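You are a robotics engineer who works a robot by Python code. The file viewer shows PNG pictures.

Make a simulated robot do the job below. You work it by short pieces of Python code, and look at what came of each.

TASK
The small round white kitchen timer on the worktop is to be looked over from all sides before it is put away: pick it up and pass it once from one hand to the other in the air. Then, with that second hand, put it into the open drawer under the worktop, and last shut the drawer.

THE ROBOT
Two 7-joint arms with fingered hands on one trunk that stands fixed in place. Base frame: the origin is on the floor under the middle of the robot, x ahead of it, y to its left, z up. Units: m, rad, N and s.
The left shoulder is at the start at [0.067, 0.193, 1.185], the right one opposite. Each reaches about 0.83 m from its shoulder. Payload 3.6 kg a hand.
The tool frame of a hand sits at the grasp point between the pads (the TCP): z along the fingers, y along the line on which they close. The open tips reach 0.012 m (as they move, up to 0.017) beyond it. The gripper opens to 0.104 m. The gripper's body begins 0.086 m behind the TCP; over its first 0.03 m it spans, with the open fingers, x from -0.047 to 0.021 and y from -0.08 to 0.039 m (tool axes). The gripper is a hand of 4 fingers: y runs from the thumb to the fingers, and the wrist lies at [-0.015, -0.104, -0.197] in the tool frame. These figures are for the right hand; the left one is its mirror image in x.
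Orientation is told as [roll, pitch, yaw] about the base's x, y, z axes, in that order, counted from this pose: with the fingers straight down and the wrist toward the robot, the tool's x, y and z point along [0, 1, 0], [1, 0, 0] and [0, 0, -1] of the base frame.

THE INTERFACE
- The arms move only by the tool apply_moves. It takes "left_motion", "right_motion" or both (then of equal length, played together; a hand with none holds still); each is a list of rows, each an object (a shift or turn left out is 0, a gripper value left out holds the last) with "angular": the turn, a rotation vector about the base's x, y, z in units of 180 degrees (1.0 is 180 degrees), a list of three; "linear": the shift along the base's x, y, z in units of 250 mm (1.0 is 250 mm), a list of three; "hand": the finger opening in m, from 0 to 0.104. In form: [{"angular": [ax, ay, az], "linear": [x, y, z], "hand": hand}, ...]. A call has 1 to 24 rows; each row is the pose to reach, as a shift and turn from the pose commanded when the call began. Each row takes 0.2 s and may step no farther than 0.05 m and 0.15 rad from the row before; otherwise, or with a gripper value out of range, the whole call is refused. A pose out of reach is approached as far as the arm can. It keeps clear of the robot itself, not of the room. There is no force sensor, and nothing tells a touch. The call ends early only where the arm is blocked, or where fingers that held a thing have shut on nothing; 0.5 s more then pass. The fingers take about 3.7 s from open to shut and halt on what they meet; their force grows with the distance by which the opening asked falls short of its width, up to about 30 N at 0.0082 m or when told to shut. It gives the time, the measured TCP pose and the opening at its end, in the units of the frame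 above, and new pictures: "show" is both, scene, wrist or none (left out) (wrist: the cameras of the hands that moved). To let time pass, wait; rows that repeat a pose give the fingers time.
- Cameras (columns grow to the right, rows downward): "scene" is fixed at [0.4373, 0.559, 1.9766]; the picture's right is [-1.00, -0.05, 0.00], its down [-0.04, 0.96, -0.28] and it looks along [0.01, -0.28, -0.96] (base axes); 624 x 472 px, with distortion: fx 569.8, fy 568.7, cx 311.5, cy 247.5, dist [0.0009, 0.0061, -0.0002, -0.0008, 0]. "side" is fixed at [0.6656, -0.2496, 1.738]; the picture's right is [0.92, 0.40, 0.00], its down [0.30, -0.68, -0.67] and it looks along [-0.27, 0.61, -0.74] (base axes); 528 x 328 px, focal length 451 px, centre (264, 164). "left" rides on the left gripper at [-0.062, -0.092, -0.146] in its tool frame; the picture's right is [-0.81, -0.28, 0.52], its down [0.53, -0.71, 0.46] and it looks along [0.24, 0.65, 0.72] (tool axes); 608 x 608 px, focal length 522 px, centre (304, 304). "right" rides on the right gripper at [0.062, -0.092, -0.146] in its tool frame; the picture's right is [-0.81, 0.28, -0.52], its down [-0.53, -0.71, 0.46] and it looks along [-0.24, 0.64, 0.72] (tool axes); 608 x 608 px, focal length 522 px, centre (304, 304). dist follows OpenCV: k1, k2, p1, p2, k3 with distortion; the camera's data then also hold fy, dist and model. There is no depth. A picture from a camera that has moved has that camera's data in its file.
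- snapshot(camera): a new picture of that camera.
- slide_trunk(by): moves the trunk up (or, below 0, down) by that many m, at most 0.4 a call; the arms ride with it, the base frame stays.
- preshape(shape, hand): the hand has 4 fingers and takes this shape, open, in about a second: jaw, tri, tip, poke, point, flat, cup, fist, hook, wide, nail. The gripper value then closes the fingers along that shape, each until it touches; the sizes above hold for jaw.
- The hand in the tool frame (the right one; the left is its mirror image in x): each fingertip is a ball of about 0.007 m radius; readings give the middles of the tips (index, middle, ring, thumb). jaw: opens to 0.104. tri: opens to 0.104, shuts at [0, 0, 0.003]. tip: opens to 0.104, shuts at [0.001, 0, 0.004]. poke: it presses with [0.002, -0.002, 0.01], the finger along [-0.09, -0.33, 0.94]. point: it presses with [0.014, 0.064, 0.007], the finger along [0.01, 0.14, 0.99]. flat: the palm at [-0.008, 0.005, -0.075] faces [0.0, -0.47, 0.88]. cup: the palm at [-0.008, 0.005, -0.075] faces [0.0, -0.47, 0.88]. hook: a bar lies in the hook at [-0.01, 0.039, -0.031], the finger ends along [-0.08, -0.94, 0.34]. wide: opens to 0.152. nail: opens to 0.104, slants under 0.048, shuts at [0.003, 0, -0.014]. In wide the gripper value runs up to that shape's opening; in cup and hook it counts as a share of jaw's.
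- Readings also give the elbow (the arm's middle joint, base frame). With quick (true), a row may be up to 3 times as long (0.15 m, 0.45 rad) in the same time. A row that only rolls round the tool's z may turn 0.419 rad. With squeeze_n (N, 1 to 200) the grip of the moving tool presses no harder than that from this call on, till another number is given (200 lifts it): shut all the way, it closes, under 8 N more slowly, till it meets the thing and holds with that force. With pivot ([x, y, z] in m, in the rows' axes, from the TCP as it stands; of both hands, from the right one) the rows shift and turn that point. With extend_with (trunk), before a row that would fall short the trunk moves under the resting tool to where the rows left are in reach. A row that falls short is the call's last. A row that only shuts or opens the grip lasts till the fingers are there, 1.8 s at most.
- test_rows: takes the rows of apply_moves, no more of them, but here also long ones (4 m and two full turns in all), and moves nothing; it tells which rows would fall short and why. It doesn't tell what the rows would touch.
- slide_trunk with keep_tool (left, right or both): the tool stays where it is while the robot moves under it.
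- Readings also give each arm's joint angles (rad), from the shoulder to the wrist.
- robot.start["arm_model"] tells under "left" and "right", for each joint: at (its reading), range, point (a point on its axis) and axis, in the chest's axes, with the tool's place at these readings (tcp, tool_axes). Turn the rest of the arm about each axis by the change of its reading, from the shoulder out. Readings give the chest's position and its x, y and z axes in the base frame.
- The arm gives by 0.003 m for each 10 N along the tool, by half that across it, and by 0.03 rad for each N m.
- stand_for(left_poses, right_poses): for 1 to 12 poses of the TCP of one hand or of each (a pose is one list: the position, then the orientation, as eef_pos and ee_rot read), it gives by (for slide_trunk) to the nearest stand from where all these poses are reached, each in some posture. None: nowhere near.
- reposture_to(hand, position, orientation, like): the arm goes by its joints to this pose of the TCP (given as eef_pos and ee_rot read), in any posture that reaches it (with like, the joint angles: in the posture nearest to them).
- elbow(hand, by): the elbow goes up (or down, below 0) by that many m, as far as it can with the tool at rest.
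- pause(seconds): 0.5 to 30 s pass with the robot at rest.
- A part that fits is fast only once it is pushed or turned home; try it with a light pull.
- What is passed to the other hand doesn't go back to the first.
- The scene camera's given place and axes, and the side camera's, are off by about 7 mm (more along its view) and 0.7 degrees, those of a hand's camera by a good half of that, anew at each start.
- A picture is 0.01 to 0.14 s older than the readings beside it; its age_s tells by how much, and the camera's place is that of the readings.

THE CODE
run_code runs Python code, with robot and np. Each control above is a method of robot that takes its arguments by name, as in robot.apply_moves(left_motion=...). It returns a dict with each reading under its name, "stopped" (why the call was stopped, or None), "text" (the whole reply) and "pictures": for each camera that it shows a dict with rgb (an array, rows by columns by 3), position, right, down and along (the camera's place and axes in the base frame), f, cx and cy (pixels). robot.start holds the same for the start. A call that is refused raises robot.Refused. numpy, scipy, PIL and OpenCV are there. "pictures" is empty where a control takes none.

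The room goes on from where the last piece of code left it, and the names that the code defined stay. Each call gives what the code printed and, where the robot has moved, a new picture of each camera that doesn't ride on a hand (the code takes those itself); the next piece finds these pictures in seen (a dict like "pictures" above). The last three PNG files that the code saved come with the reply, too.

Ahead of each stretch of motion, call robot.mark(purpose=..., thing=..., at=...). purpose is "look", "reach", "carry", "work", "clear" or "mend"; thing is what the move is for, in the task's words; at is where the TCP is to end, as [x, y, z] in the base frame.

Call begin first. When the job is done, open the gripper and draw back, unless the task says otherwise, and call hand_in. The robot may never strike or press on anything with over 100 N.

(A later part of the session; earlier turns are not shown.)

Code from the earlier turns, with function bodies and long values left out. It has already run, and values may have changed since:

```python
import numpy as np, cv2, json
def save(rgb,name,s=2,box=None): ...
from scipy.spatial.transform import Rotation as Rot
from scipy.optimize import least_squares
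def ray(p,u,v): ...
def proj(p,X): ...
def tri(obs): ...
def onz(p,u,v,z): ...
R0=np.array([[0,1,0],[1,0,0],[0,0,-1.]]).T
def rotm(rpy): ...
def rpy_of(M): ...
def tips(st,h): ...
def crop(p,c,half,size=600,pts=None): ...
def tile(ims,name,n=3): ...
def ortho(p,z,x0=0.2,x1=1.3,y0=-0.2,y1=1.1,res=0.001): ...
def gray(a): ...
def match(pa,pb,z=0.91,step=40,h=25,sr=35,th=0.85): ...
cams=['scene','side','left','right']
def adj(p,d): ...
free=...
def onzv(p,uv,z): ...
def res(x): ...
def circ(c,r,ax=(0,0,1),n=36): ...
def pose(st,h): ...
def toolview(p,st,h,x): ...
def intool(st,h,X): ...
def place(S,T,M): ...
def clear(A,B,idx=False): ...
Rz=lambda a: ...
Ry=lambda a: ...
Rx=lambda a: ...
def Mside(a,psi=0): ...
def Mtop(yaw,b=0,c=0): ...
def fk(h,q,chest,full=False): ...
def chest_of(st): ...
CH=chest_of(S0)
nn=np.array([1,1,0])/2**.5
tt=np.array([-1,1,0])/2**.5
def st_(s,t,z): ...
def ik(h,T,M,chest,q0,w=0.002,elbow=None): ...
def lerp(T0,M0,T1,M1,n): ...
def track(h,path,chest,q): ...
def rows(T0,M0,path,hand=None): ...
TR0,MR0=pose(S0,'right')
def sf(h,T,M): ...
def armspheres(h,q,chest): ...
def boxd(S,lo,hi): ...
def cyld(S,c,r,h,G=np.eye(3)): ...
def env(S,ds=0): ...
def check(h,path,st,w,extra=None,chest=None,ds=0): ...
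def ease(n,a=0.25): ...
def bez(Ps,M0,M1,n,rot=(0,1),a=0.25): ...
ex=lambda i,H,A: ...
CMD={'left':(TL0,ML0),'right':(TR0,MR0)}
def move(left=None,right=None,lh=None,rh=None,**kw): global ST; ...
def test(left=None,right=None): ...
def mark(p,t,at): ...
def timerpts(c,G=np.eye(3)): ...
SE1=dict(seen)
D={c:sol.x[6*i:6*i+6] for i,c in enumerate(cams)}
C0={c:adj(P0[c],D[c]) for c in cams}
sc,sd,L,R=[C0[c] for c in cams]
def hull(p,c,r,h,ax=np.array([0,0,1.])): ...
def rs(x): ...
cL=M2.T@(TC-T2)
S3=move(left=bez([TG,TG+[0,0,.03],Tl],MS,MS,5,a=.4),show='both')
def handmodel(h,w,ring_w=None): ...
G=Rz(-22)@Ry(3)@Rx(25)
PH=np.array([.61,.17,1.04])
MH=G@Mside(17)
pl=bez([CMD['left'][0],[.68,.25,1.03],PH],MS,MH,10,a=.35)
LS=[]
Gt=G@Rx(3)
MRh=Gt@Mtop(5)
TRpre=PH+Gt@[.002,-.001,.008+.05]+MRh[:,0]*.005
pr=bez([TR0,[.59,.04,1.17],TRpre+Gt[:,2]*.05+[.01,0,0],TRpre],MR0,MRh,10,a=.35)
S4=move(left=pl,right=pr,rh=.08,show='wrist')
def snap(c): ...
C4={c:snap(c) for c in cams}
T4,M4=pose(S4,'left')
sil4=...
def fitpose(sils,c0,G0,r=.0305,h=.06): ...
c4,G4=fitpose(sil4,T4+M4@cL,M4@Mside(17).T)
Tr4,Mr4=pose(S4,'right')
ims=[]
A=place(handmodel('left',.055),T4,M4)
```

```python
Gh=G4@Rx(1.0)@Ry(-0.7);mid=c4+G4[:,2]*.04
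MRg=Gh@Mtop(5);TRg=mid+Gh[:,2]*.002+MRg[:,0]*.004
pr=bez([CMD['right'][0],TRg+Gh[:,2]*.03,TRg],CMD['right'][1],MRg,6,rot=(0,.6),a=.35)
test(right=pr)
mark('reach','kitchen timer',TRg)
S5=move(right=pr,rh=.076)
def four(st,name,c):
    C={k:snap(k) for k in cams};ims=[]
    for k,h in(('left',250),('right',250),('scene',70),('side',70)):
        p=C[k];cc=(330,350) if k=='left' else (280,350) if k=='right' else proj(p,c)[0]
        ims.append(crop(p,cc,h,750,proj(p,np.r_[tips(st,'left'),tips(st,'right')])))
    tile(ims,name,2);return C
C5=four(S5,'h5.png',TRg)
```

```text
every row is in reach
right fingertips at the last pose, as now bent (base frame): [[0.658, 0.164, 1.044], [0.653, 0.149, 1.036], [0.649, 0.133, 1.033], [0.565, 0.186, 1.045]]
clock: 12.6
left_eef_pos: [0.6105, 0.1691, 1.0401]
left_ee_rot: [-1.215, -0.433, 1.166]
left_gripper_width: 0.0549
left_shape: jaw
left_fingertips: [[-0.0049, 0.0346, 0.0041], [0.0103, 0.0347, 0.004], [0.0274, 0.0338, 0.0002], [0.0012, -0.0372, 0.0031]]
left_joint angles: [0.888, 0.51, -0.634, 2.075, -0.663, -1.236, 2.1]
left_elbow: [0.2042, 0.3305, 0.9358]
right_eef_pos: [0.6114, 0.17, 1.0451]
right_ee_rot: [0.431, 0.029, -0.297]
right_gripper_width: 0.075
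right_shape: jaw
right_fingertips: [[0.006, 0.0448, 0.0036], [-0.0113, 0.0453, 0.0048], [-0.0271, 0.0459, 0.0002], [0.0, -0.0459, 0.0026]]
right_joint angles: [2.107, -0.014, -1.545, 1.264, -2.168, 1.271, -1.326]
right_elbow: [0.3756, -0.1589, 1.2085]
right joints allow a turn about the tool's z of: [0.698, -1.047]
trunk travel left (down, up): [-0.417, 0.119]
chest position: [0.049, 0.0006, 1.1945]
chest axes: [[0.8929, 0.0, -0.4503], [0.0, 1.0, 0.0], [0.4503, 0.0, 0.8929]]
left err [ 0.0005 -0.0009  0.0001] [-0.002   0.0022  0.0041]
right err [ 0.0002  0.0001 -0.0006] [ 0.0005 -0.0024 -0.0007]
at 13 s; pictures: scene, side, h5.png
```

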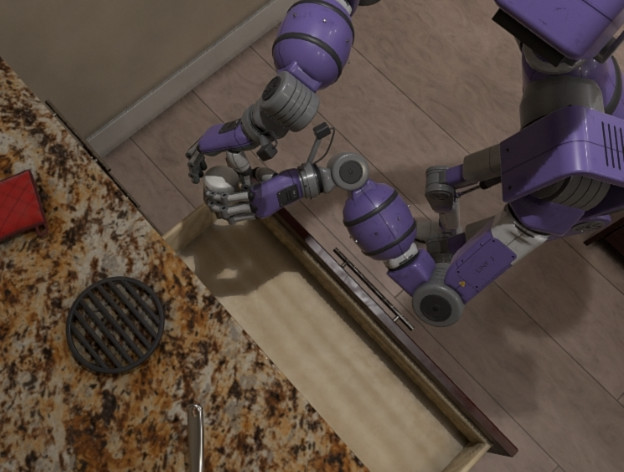

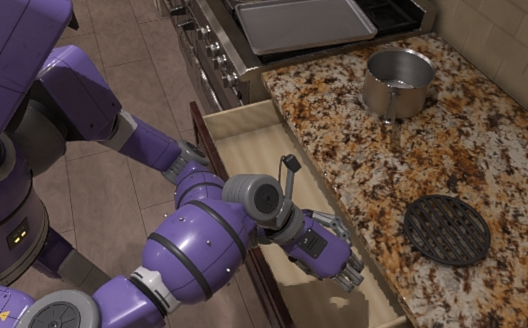

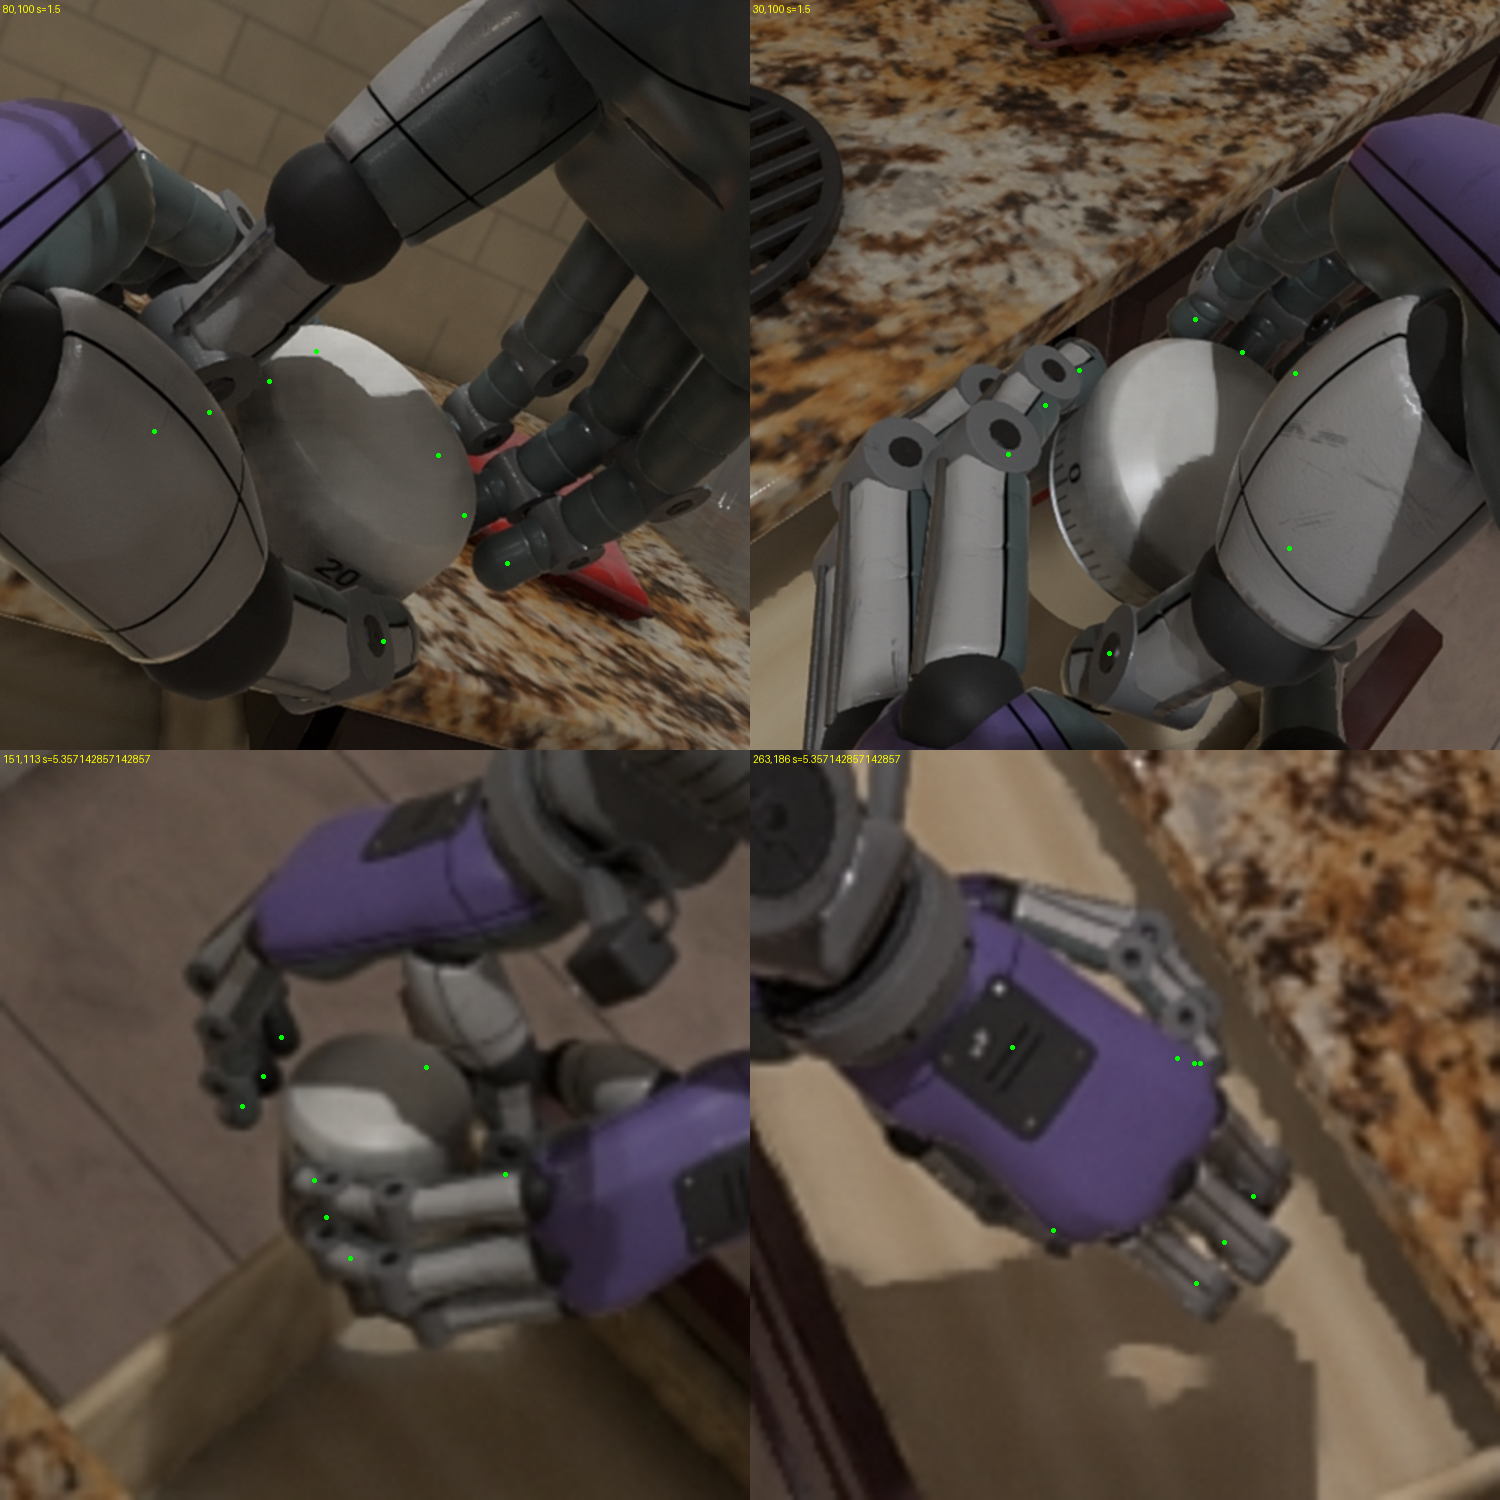

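```python
S6=move(right=[CMD['right']],rh=0.0,squeeze_n=12)
C6=four(S6,'h6.png',TRg)
```

```text
clock: 14.1
left_eef_pos: [0.6105, 0.1691, 1.04]
left_ee_rot: [-1.215, -0.433, 1.166]
left_gripper_width: 0.0549
left_shape: jaw
left_fingertips: [[-0.0049, 0.0346, 0.0041], [0.0103, 0.0347, 0.004], [0.0274, 0.0338, 0.0002], [0.0002, -0.0366, 0.0027]]
left_joint angles: [0.888, 0.51, -0.634, 2.075, -0.663, -1.236, 2.101]
left_elbow: [0.2042, 0.3305, 0.9358]
right_eef_pos: [0.6116, 0.1702, 1.045]
right_ee_rot: [0.431, 0.029, -0.297]
right_gripper_width: 0.055
right_shape: jaw
right_fingertips: [[0.006, 0.035, 0.0042], [-0.0108, 0.0358, 0.0041], [-0.0274, 0.0305, -0.0005], [0.0001, -0.0348, 0.0026]]
right_joint angles: [2.107, -0.014, -1.545, 1.262, -2.168, 1.271, -1.326]
right_elbow: [0.3756, -0.1589, 1.2085]
right joints allow a turn about the tool's z of: [0.698, -1.047]
trunk travel left (down, up): [-0.417, 0.119]
chest position: [0.049, 0.0006, 1.1945]
chest axes: [[0.8929, 0.0, -0.4503], [0.0, 1.0, 0.0], [0.4503, 0.0, 0.8929]]
left err [ 0.0005 -0.0009  0.    ] [-0.002   0.0022  0.0041]
right err [ 0.0004  0.0003 -0.0007] [ 0.0005 -0.0024 -0.0007]
at 14 s; pictures: scene, side, h6.png
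```

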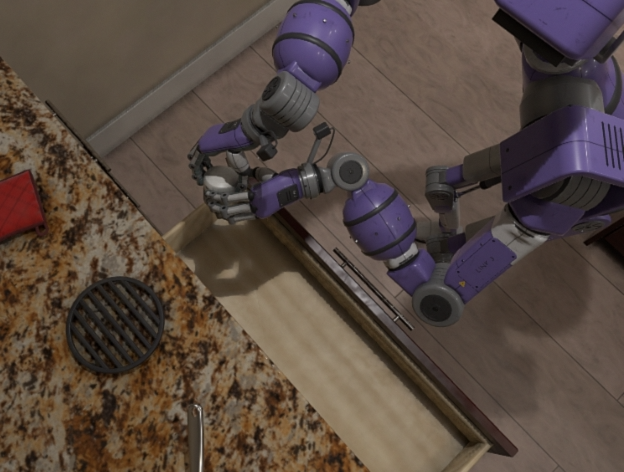

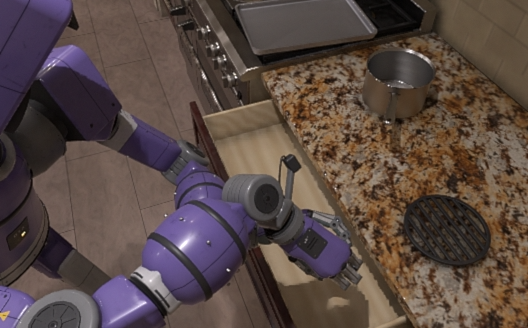

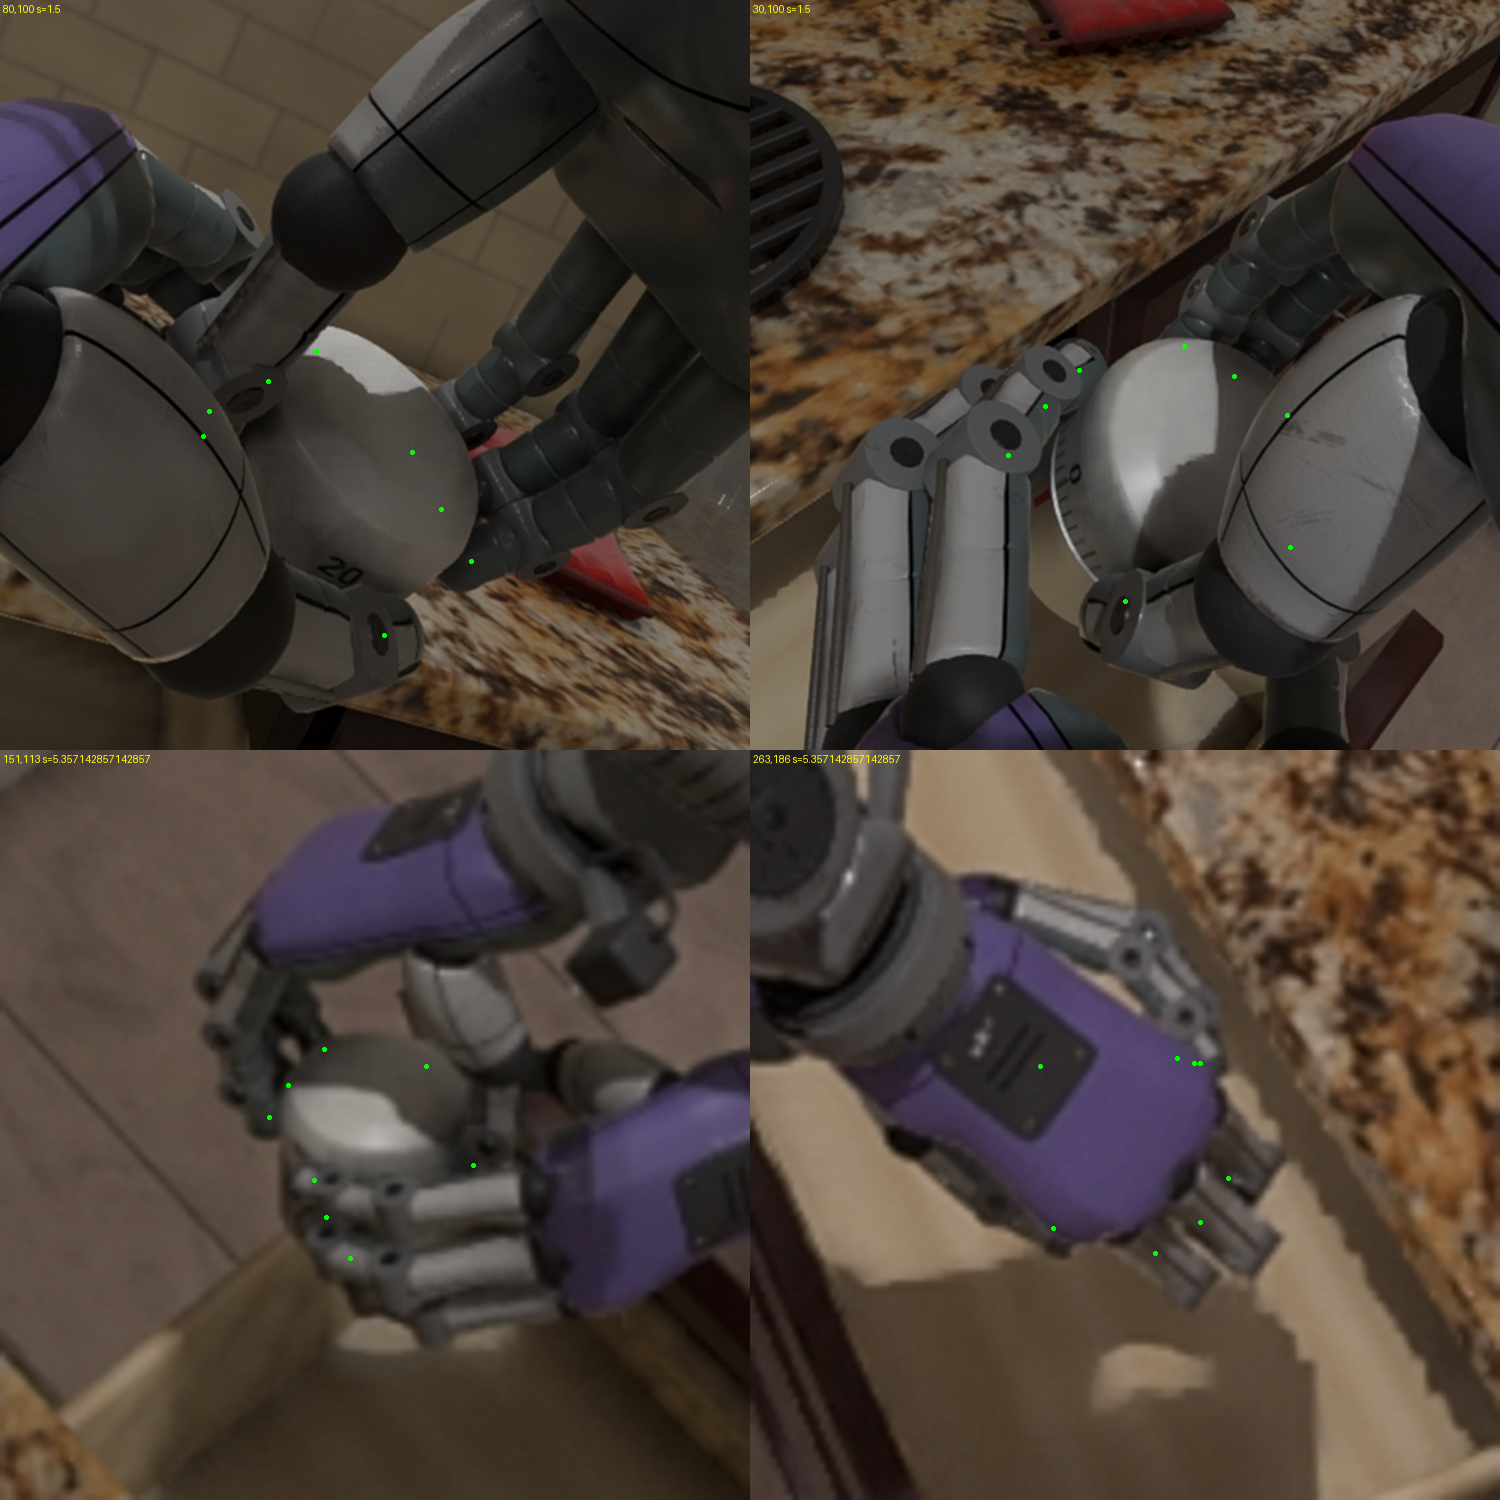

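```python
W=np.array([-.015,-.104,-.197]);M=Mtop(0)
for z in(1.3,1.185,1.085,.985,.885,.785):
    lo,hi=.55,.9;b=None
    for k in range(7):
        x=(lo+hi)/2;r=sf('right',np.array([x,-.22,z])-M@W,M)
        if r is None: hi=x
        else: lo=x;b=r
    print(z,round(lo,3),b)
q=np.array(S6['right_joint angles'])
for j4 in(.035,.2,.4,.6,.8,1.):
    q[3]=j4;P=fk('right',q,CH,True)[2];print(j4,np.linalg.norm(P[5]-P[1]))
```

```text
1.3 0.627 0.0
1.185 0.646 -0.1
1.085 0.668 -0.2
0.985 0.695 -0.3
0.885 0.722 -0.4
0.785 0.73 -0.4
0.035 0.6009586684393694
0.2 0.602851405161332
0.4 0.5996570949443449
0.6 0.5904806603121946
0.8 0.5754142887983015
1.0 0.5546093918665979
at 14 s; pictures: scene, side
```

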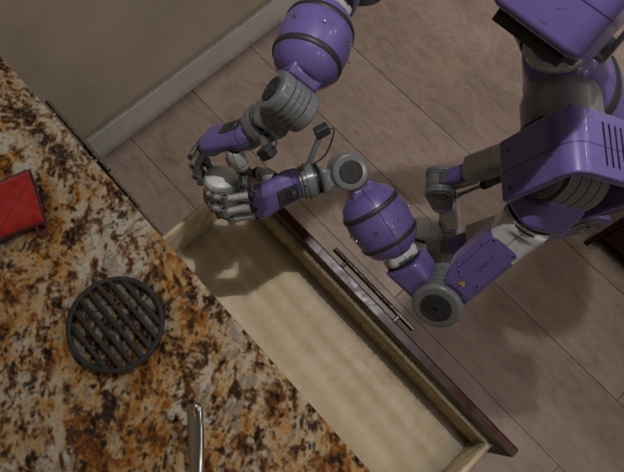

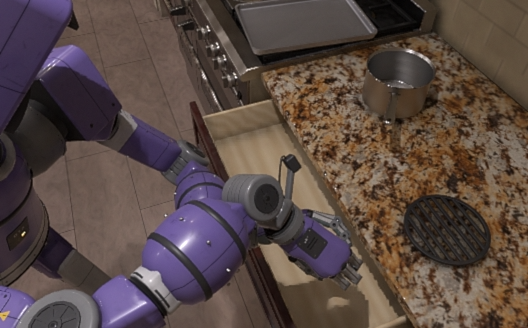

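```python
def chest_by(by):
    d=np.interp(-by,[0,.1,.2,.3,.4],[0,.017,.039,.065,.092]);return (CH[0]+[d,0,by],Ry(d/.092*15)@CH[1])
def Mpush(yaw,p): return Rz(yaw)@Ry(-p)@R0
for by in(-.2,-.25):
    ch=chest_by(by)
    q=track('right',lerp(TRg+[0,0,by],MRg,st_(.585,-.29,.95),Mtop(35),6),ch,S6['right_joint angles']);print(by,'above',q)
    q1=track('right',lerp(st_(.585,-.29,.95),Mtop(35),st_(.585,-.29,.768),Mtop(35),5),ch,q[0]);print('place',q1)
    for t in(-.32,-.26,-.2):
      for yaw in(45,60):
        M=Mpush(yaw,48)
        q2=track('right',lerp(st_(.585,-.29,.92),Mtop(35),st_(.41,t,.78),M,5)+lerp(st_(.41,t,.78),M,st_(.69,t,.78),M,6),ch,q[0]);print(t,yaw,q2)
print(tri([(sc,838/2.5,623/2.5),(C4['side'],237.5,271)]),tri([(sc,867/2.5,655/2.5),(C4['side'],232,257)]),tri([(sc,401,317),(sd,640/3,620/3)]))
tile([crop(C4['side'],(235,255),30),crop(C4['scene'],(372,290),50),crop(sd,(213,205),30)],'k.png')
```

```text
-0.2 above (array([ 2.403 , -0.2163, -1.3553,  0.8499, -1.7872,  1.2799, -2.6454]), np.float64(0.0), np.float64(0.19), array([ 0.392 , -0.0972,  1.0648]))
place (array([ 2.0996, -0.1352, -1.559 ,  1.0614, -2.0186,  1.0384, -2.445 ]), np.float64(0.0), np.float64(0.22), array([ 0.4094, -0.121 ,  0.969 ]))
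-0.32 45 (array([ 1.5532, -0.2166, -0.9203,  0.8612, -2.7141,  0.1874, -2.9399]), np.float64(0.0002), np.float64(0.0), array([ 0.3626, -0.1023,  0.8301]))
-0.32 60 (array([ 1.9025, -0.2004, -1.7017,  0.5243, -2.724 , -0.3364, -2.0922]), np.float64(0.0001), np.float64(0.01), array([ 0.3946, -0.1015,  0.9068]))
-0.26 45 (array([ 1.437 , -0.3275, -0.7985,  0.9315, -2.8623,  0.2696, -3.002 ]), np.float64(0.0192), np.float64(0.0), array([ 0.3365, -0.0718,  0.8105]))
-0.26 60 (array([ 1.8406, -0.1839, -1.5663,  0.7555, -2.5892, -0.1236, -2.389 ]), np.float64(0.0001), np.float64(0.0), array([ 0.3918, -0.1063,  0.8923]))
-0.2 45 (array([ 1.4255, -0.3972, -0.8302,  0.9057, -2.8623,  0.2707, -3.002 ]), np.float64(0.0462), np.float64(0.0), array([ 0.3271, -0.0514,  0.8135]))
-0.2 60 (array([ 1.6955, -0.2483, -1.3326,  0.8598, -2.4684,  0.0533, -2.7997]), np.float64(0.0001), np.float64(0.0), array([ 0.3732, -0.0878,  0.8604]))
-0.25 above (array([ 2.5284, -0.2518, -1.2839,  0.771 , -1.758 ,  1.3616, -2.687 ]), np.float64(0.0), np.float64(0.15), array([ 0.3924, -0.0872,  1.04  ]))
place (array([ 2.2106, -0.1164, -1.4926,  1.1325, -1.9865,  1.1386, -2.4279]), np.float64(0.0), np.float64(0.2), array([ 0.4235, -0.1269,  0.9429]))
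-0.32 45 (array([ 1.6033, -0.1844, -0.8861,  1.0538, -2.7987,  0.3662, -2.8457]), np.float64(0.0001), np.float64(0.0), array([ 0.38  , -0.1126,  0.782 ]))
-0.32 60 (array([ 2.0522, -0.076 , -1.711 ,  0.8263, -2.5265, -0.1655, -2.2149]), np.float64(0.0), np.float64(0.11), array([ 0.4228, -0.1395,  0.8878]))
-0.26 45 (array([ 1.4875, -0.3186, -0.761 ,  1.0985, -2.8623,  0.4431, -3.002 ]), np.float64(0.02), np.float64(0.0), array([ 0.3529, -0.0751,  0.7627]))
-0.26 60 (array([ 1.9321, -0.1059, -1.4917,  0.9712, -2.5554,  0.0416, -2.4225]), np.float64(0.0), np.float64(0.0), array([ 0.4151, -0.1301,  0.8582]))
-0.2 45 (array([ 2.4222, -0.4014, -2.114 ,  1.083 , -2.8623,  0.5814, -1.1422]), np.float64(0.0538), np.float64(0.0), array([ 0.3904, -0.0471,  0.9834]))
-0.2 60 (array([ 1.7215, -0.2189, -1.1881,  1.0456, -2.5326,  0.2481, -2.8222]), np.float64(0.0001), np.float64(0.0), array([ 0.3891, -0.0978,  0.809 ]))
(array([0.3973, 0.2039, 0.7811]), [0.001, 0.001]) (array([0.3704, 0.2319, 0.7822]), [0.0, 0.0]) (array([0.2556, 0.3481, 0.7791]), [0.0024, 0.0024])
at 14 s; pictures: k.png
```

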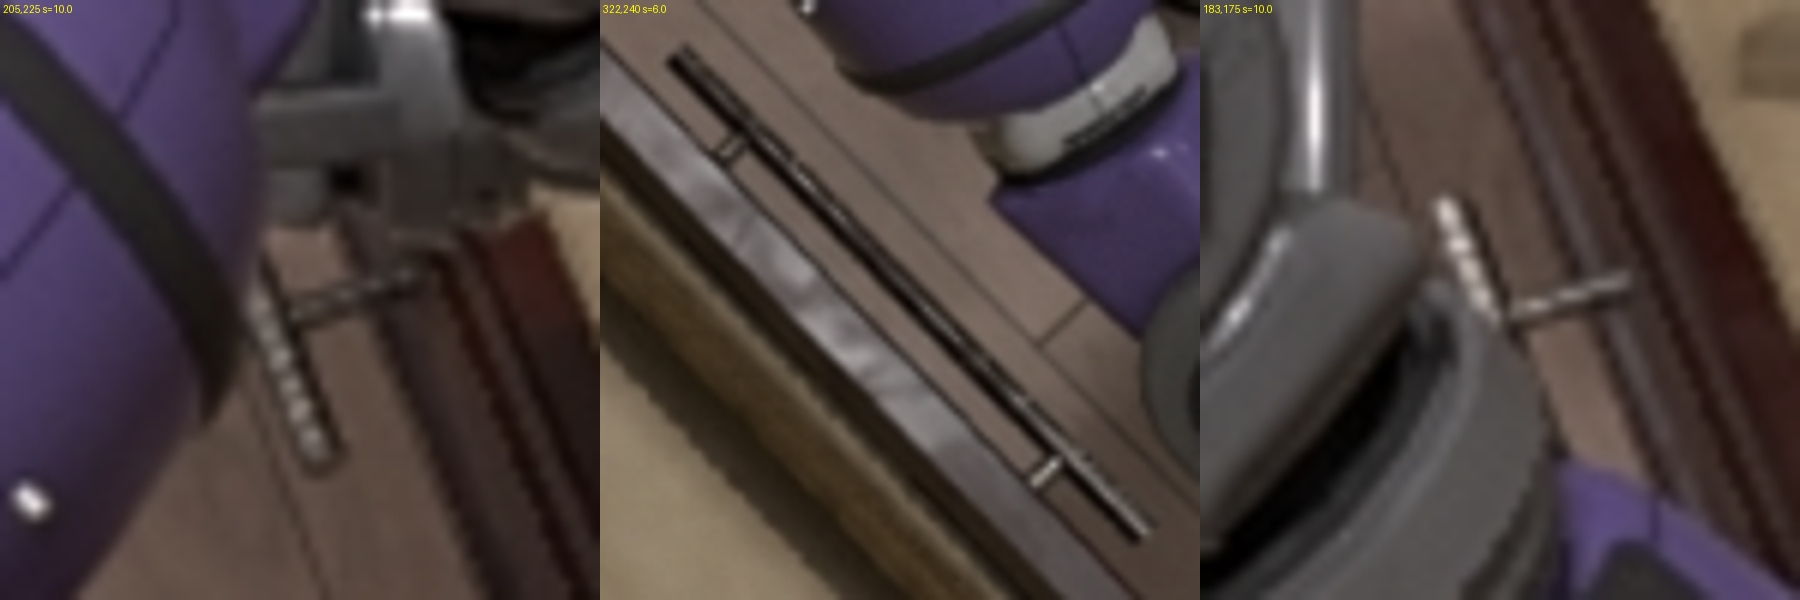

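```python
Tr6,Mr6=pose(S6,'right');cH=mid-Gh[:,2]*.04
cR=Mr6.T@(cH-Tr6);GR=Mr6.T@Gh;print(cR,GR[:,2])
RH=np.r_[place(handmodel('right',.055),Tr6,Mr6),armspheres('right',S6['right_joint angles'],CH)]
ex=lambda i,H,A:{'timer':cyld(H,cH,.0305,.06,Gh),'other':clear(np.r_[H,A],RH)}
back=PH+Gh@[-.055,.003,-.004]
check('left',lerp(PH,MH,back,MH,8),S6,.08,ex)
TA=st_(.585,-.29,1.04);MA=Mtop(30)
for Trest,Mrest in[([.47,.33,1.08],MH),([.47,.33,1.08],Rz(-25)@Rx(25)@MH),([.45,.36,1.08],Rz(-20)@Rx(45)@MH),([.42,.38,1.08],Rz(-15)@Ry(-25)@R0),([.40,.40,1.08],R0)]:
    Trest=np.array(Trest)
    pl=lerp(PH,MH,back,MH,3)+bez([back,back+Gh@[-.05,.02,0],Trest],MH,Mrest,10)
    print('rot',np.degrees(Rot.from_matrix(Mrest@MH.T).magnitude()))
    q=check('left',pl,S6,.08,ex)
    for by in np.linspace(0,-.22,6): q,e,m,el=ik('left',Trest,Mrest,chest_by(by),q)
    print('   after',round(e,4),round(m,2),el,{k:round(v,3) for k,v in env(armspheres('left',q,chest_by(by))).items() if v<.1})
```

```text
[-0.0042 -0.0004  0.0412] [ 0.0012  0.0023 -1.    ]
{'a_front': (0.055, 0), 'timer': (0.009, 0), 'other': (0.019, 0)} ikerr 0.0 margin 0.24 q [ 0.74  0.63 -0.58  2.27 -0.66 -1.27  2.11] elbow [0.161 0.364 0.94 ]
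rot 0.0
{'a_front': (0.056, 0), 'timer': (0.011, 0), 'other': (0.025, 0)} ikerr 0.0089 margin 0.0 q [-0.04  1.06  0.24  2.51 -0.42 -1.02  2.39] elbow [0.02  0.469 1.044]
   after 0.0259 0.0 [0.1001 0.5064 0.9637] {'front': 0.046, 'inner': 0.078}
rot 35.21393397322869
{'a_front': (0.056, 0), 'timer': (0.011, 0), 'other': (0.025, 0)} ikerr 0.0 margin 0.12 q [-0.32  1.01  0.62  2.3  -0.75 -0.2   2.44] elbow [-0.024  0.466  1.061]
   after 0.0001 0.0 [-0.0116  0.4798  1.0004] {}
rot 49.03247077538985
{'a_front': (0.056, 0), 'timer': (0.011, 0), 'other': (0.025, 0)} ikerr 0.0001 margin 0.11 q [-0.26  0.8   0.67  2.29 -1.21 -0.04  2.48] elbow [-0.053  0.43   1.018]
   after 0.0001 0.0 [-0.0466  0.4617  1.005 ] {}
rot 77.67451987364886
{'a_front': (0.056, 0), 'timer': (0.011, 0), 'other': (0.025, 0)} ikerr 0.0 margin 0.06 q [ 1.09  2.19 -0.9   2.26 -0.35  0.09  2.18] elbow [-0.014  0.46   1.328]
   after 0.0 0.0 [-0.0278  0.375   1.1785] {}
rot 84.95803719234563
{'a_front': (0.056, 0), 'timer': (0.011, 0), 'other': (0.025, 0)} ikerr 0.0 margin 0.06 q [ 1.05  2.06 -0.55  2.17  1.7  -0.81  0.42] elbow [0.014 0.476 1.31 ]
   after 0.0 0.31 [0.0366 0.4347 1.1492] {}
at 14 s; pictures: none, as the robot has not moved
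```

```python
Trest=np.array([.47,.375,1.08]);Mrest=Rz(-25)@Rx(30)@MH
N=17
pl=bez([PH,PH+Gh@[-.09,-.003,-.008],PH+Gh@[-.13,.0,-.01],Trest],MH,Mrest,N,rot=(.25,1),a=.2)
pr=[CMD['right']]*7+bez([TRg,TA],MRg,MA,10,a=.3)
qr=S6['right_joint angles'];RS=[]
for T,M in pr:
    qr=ik('right',T,M,CH,qr)[0];RS.append((np.r_[place(handmodel('right',.055),T,M),armspheres('right',qr,CH)],T+M@cR,M@GR))
q=check('left',pl,S6,.085,lambda i,H,A:{'other':clear(np.r_[H,A],RS[i][0]),'t%d'%i:cyld(H,RS[i][1],.0305,.06,RS[i][2])})
check('right',pr,S6,.055)
for by in np.linspace(0,-.22,6): q,e,m,el=ik('left',Trest,Mrest,chest_by(by),q);print(round(e,4),round(m,2),el)
test(pl,pr)
```

```text
{'a_front': (0.055, 0), 'other': (0.016, 0), 't0': (0.011, 0), 't1': (0.013, 1), 't2': (0.017, 2), 't3': (0.026, 3), 't4': (0.037, 4), 't5': (0.049, 5)} ikerr 0.0001 margin 0.09 q [-0.21  0.88  0.68  2.17 -1.03  0.06  2.63] elbow [-0.03   0.446  1.028]
{} ikerr 0.0 margin 0.15 q [ 2.12 -0.25 -1.52  0.76 -1.86  1.09 -2.58] elbow [ 0.36  -0.086  1.213]
0.0 0.35 [-0.0301  0.4461  1.0277]
0.0 0.28 [-0.03    0.4708  1.0393]
0.0 0.23 [-0.0291  0.4816  1.0434]
0.0 0.21 [-0.0286  0.483   1.0405]
0.0 0.01 [-0.0285  0.4781  1.0335]
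0.001 0.0 [-0.0231  0.4746  1.0007]
every row is in reach
left fingertips at the last pose, as now bent (base frame): [[0.491, 0.379, 1.108], [0.495, 0.393, 1.101], [0.495, 0.408, 1.094], [0.453, 0.362, 1.05]]
right fingertips at the last pose, as now bent (base frame): [[0.646, 0.232, 1.036], [0.655, 0.218, 1.036], [0.658, 0.201, 1.04], [0.588, 0.192, 1.037]]
at 14 s; pictures: scene, side
```

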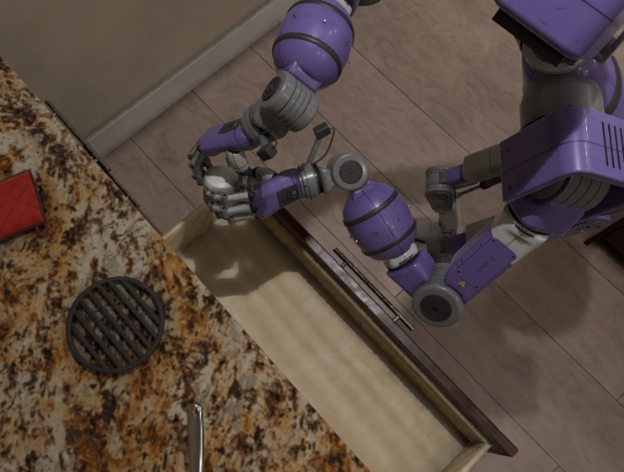

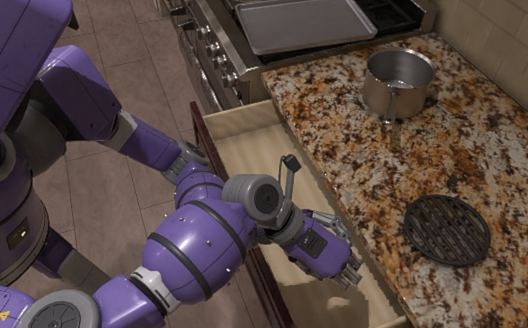

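```python
Trest=np.array([.49,.385,1.08]);Mrest=Rz(-25)@Rx(30)@MH
pl=bez([PH,PH+Gh@[-.09,-.003,-.008],PH+Gh@[-.13,.0,-.01],Trest],MH,Mrest,15,rot=(.25,1),a=.3)
check('left',pl,S6,.085,ex);print(max(np.linalg.norm(a[0]-b[0]) for a,b in zip(pl,pl[1:])))
mark('clear','kitchen timer',Trest)
S7=move(left=[CMD['left']]+pl,lh=.086)
C7={c:snap(c) for c in cams};T7,M7=pose(S7,'right');ims=[]
for c,h in(('left',110),('right',150),('scene',35)):
    p=C7[c];ims.append(crop(p,proj(p,T7)[0],h,600,hull(p,T7+M7@cR,.0305,.06,(M7@GR)[:,2])[::2,0]))
tile(ims,'f7.png')
```

```text
{'a_front': (0.055, 0), 'timer': (0.011, 0), 'other': (0.016, 0)} ikerr 0.0031 margin 0.0 q [ 2.97  2.18 -2.51  2.09 -0.29  0.04  1.92] elbow [-0.012  0.459  1.04 ]
0.03121477432298776
clock: 19.3
left_eef_pos: [0.4903, 0.3848, 1.0805]
left_ee_rot: [-0.896, -0.897, 0.525]
left_gripper_width: 0.0865
left_shape: jaw
left_fingertips: [[-0.0066, 0.0496, 0.0045], [0.0107, 0.0496, 0.0049], [0.0283, 0.0497, -0.0002], [0.0007, -0.0506, 0.0029]]
left_joint angles: [-0.155, 0.956, 0.62, 2.091, -0.386, 0.042, 2.007]
left_elbow: [-0.0103, 0.4574, 1.0338]
right_eef_pos: [0.6113, 0.1706, 1.0442]
right_ee_rot: [0.431, 0.029, -0.297]
right_gripper_width: 0.0541
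right_shape: jaw
right_fingertips: [[0.0059, 0.0328, 0.0043], [-0.0108, 0.0358, 0.0041], [-0.0275, 0.0288, -0.0005], [0.0001, -0.0348, 0.0026]]
right_joint angles: [2.105, -0.014, -1.545, 1.262, -2.168, 1.269, -1.326]
right_elbow: [0.3756, -0.1589, 1.2085]
left joints allow a turn about the tool's z of: [6.283, -2.618]
trunk travel left (down, up): [-0.417, 0.119]
chest position: [0.0489, 0.0006, 1.1948]
chest axes: [[0.8931, 0.0, -0.4499], [0.0, 1.0, 0.0], [0.4499, 0.0, 0.8931]]
left err [ 0.0003 -0.0002  0.0005] [-0.002  -0.001   0.0029]
right err [ 0.0001  0.0007 -0.0015] [ 0.0005 -0.0024 -0.0007]
at 19 s; pictures: scene, side, f7.png
```

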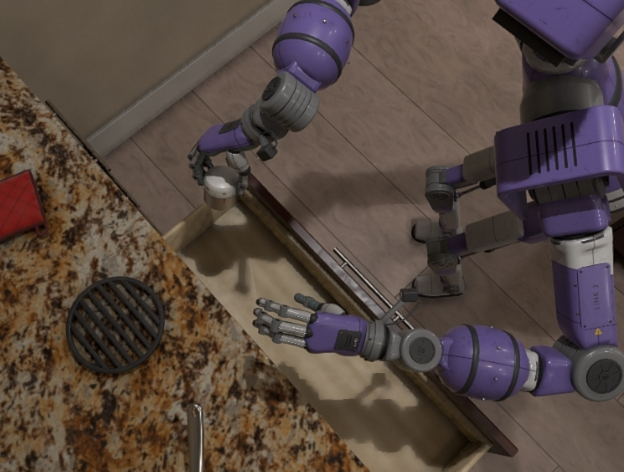

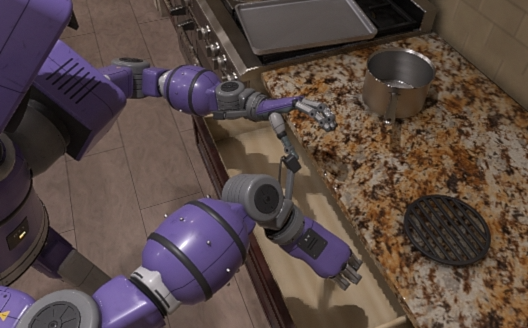

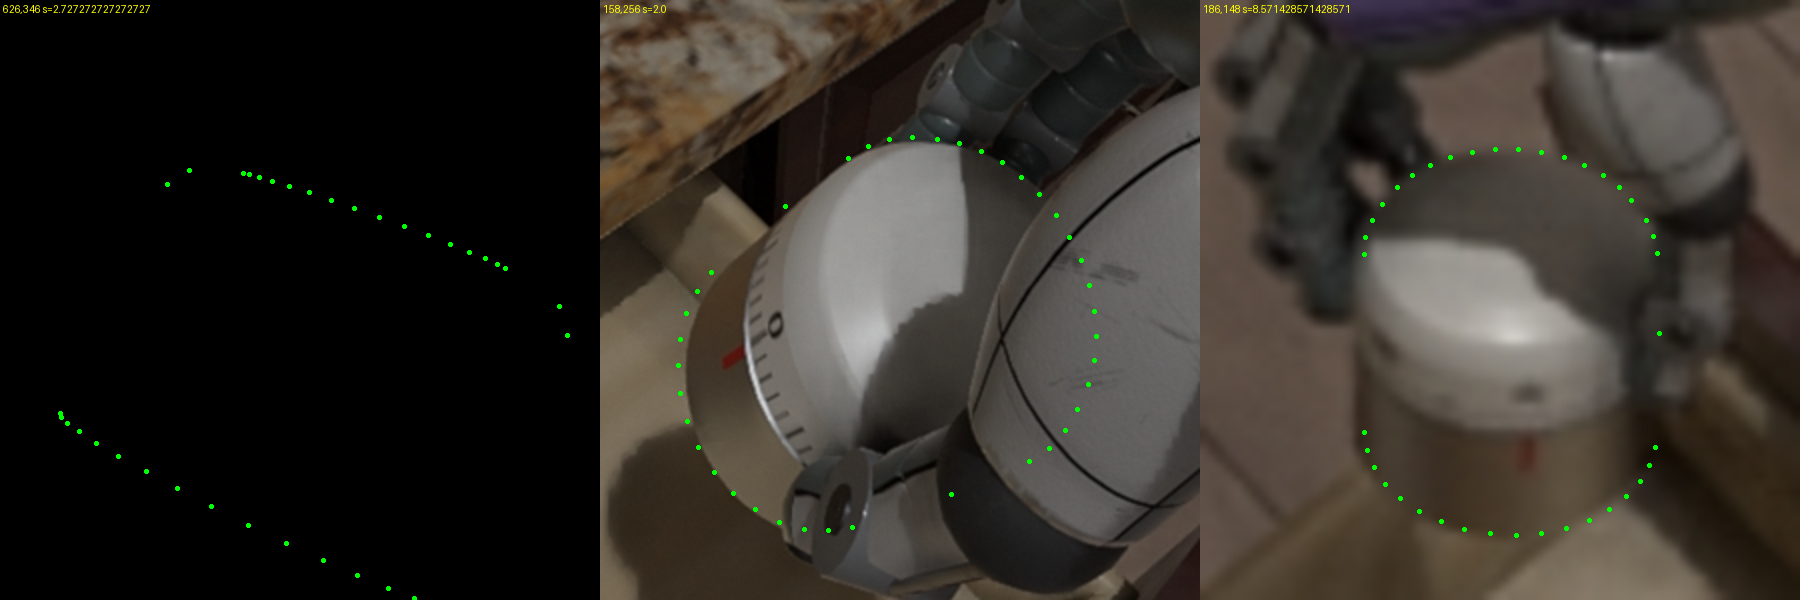

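```python
pr=bez([TRg,TA],MRg,MA,10,a=.3)
mark('carry','kitchen timer',st_(.585,-.29,.767))
S8=move(right=pr)
C8={c:snap(c) for c in cams}
def stz(X): return np.array([X@nn,X@tt,X[2]])
print('front',[stz(tri([(C0[c],u,v) for c,p,u,v in f])[0]) for f in free[1:]])
for z in(.715,.72,.725,.73,.735):
    print(z,[round(float(onz(p,u,v,z)@tt),4) for p,u,v in[(sc,150+508/6,130+455/6),(sc,150+180/6,130+722/6),(L,456,164.5),(L,607,158.5),(R,7.5,232.5),(R,50,407.5)]])
save(C8['right']['rgb'],'r8.png',1.5);save(C8['left']['rgb'],'l8.png',1.5)
tile([crop(adj(SE1['side'],D['side']),(245,130),55,770),crop(adj(SE1['scene'],D['scene']),(470,430),55,770)],'d8.png')
```

```text
clock: 21.8
left_eef_pos: [0.4903, 0.3847, 1.0804]
left_ee_rot: [-0.896, -0.897, 0.527]
left_gripper_width: 0.0865
left_shape: jaw
left_fingertips: [[-0.0066, 0.0496, 0.0045], [0.0107, 0.0496, 0.0049], [0.0283, 0.0497, -0.0002], [0.0007, -0.0506, 0.0029]]
left_joint angles: [-0.155, 0.955, 0.62, 2.093, -0.387, 0.04, 2.007]
left_elbow: [-0.0103, 0.4574, 1.0338]
right_eef_pos: [0.6187, 0.2097, 1.0384]
right_ee_rot: [0.001, 0.002, 0.52]
right_gripper_width: 0.0541
right_shape: jaw
right_fingertips: [[0.0059, 0.0328, 0.0043], [-0.0108, 0.0358, 0.0041], [-0.0275, 0.0288, -0.0005], [0.0001, -0.0348, 0.0026]]
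right_joint angles: [2.129, -0.262, -1.529, 0.75, -1.852, 1.086, -2.574]
right_elbow: [0.3599, -0.0838, 1.2113]
right joints allow a turn about the tool's z of: [0.349, -0.175]
trunk travel left (down, up): [-0.417, 0.119]
chest position: [0.0489, 0.0007, 1.1948]
chest axes: [[0.8931, 0.0, -0.4498], [0.0, 1.0, -0.0001], [0.4498, 0.0001, 0.8931]]
left err [ 0.0003 -0.0003  0.0004] [-0.002  -0.001   0.0049]
right err [-0.      0.0011 -0.0016] [-0.0001  0.0022 -0.0036]
front [array([ 0.4616, -0.4223,  0.8707]), array([ 0.4769, -0.4242,  0.8674]), array([0.4647, 0.3881, 0.8673]), array([0.4809, 0.3883, 0.8659])]
0.715 [-0.3863, -0.3881, -0.3926, -0.3909, -0.3859, -0.3846]
0.72 [-0.3844, -0.3862, -0.3884, -0.3867, -0.3848, -0.3835]
0.725 [-0.3826, -0.3844, -0.3841, -0.3825, -0.3837, -0.3825]
0.73 [-0.3807, -0.3825, -0.3799, -0.3783, -0.3827, -0.3814]
0.735 [-0.3789, -0.3807, -0.3757, -0.3741, -0.3816, -0.3803]
at 22 s; pictures: scene, side, r8.png, l8.png, d8.png
```

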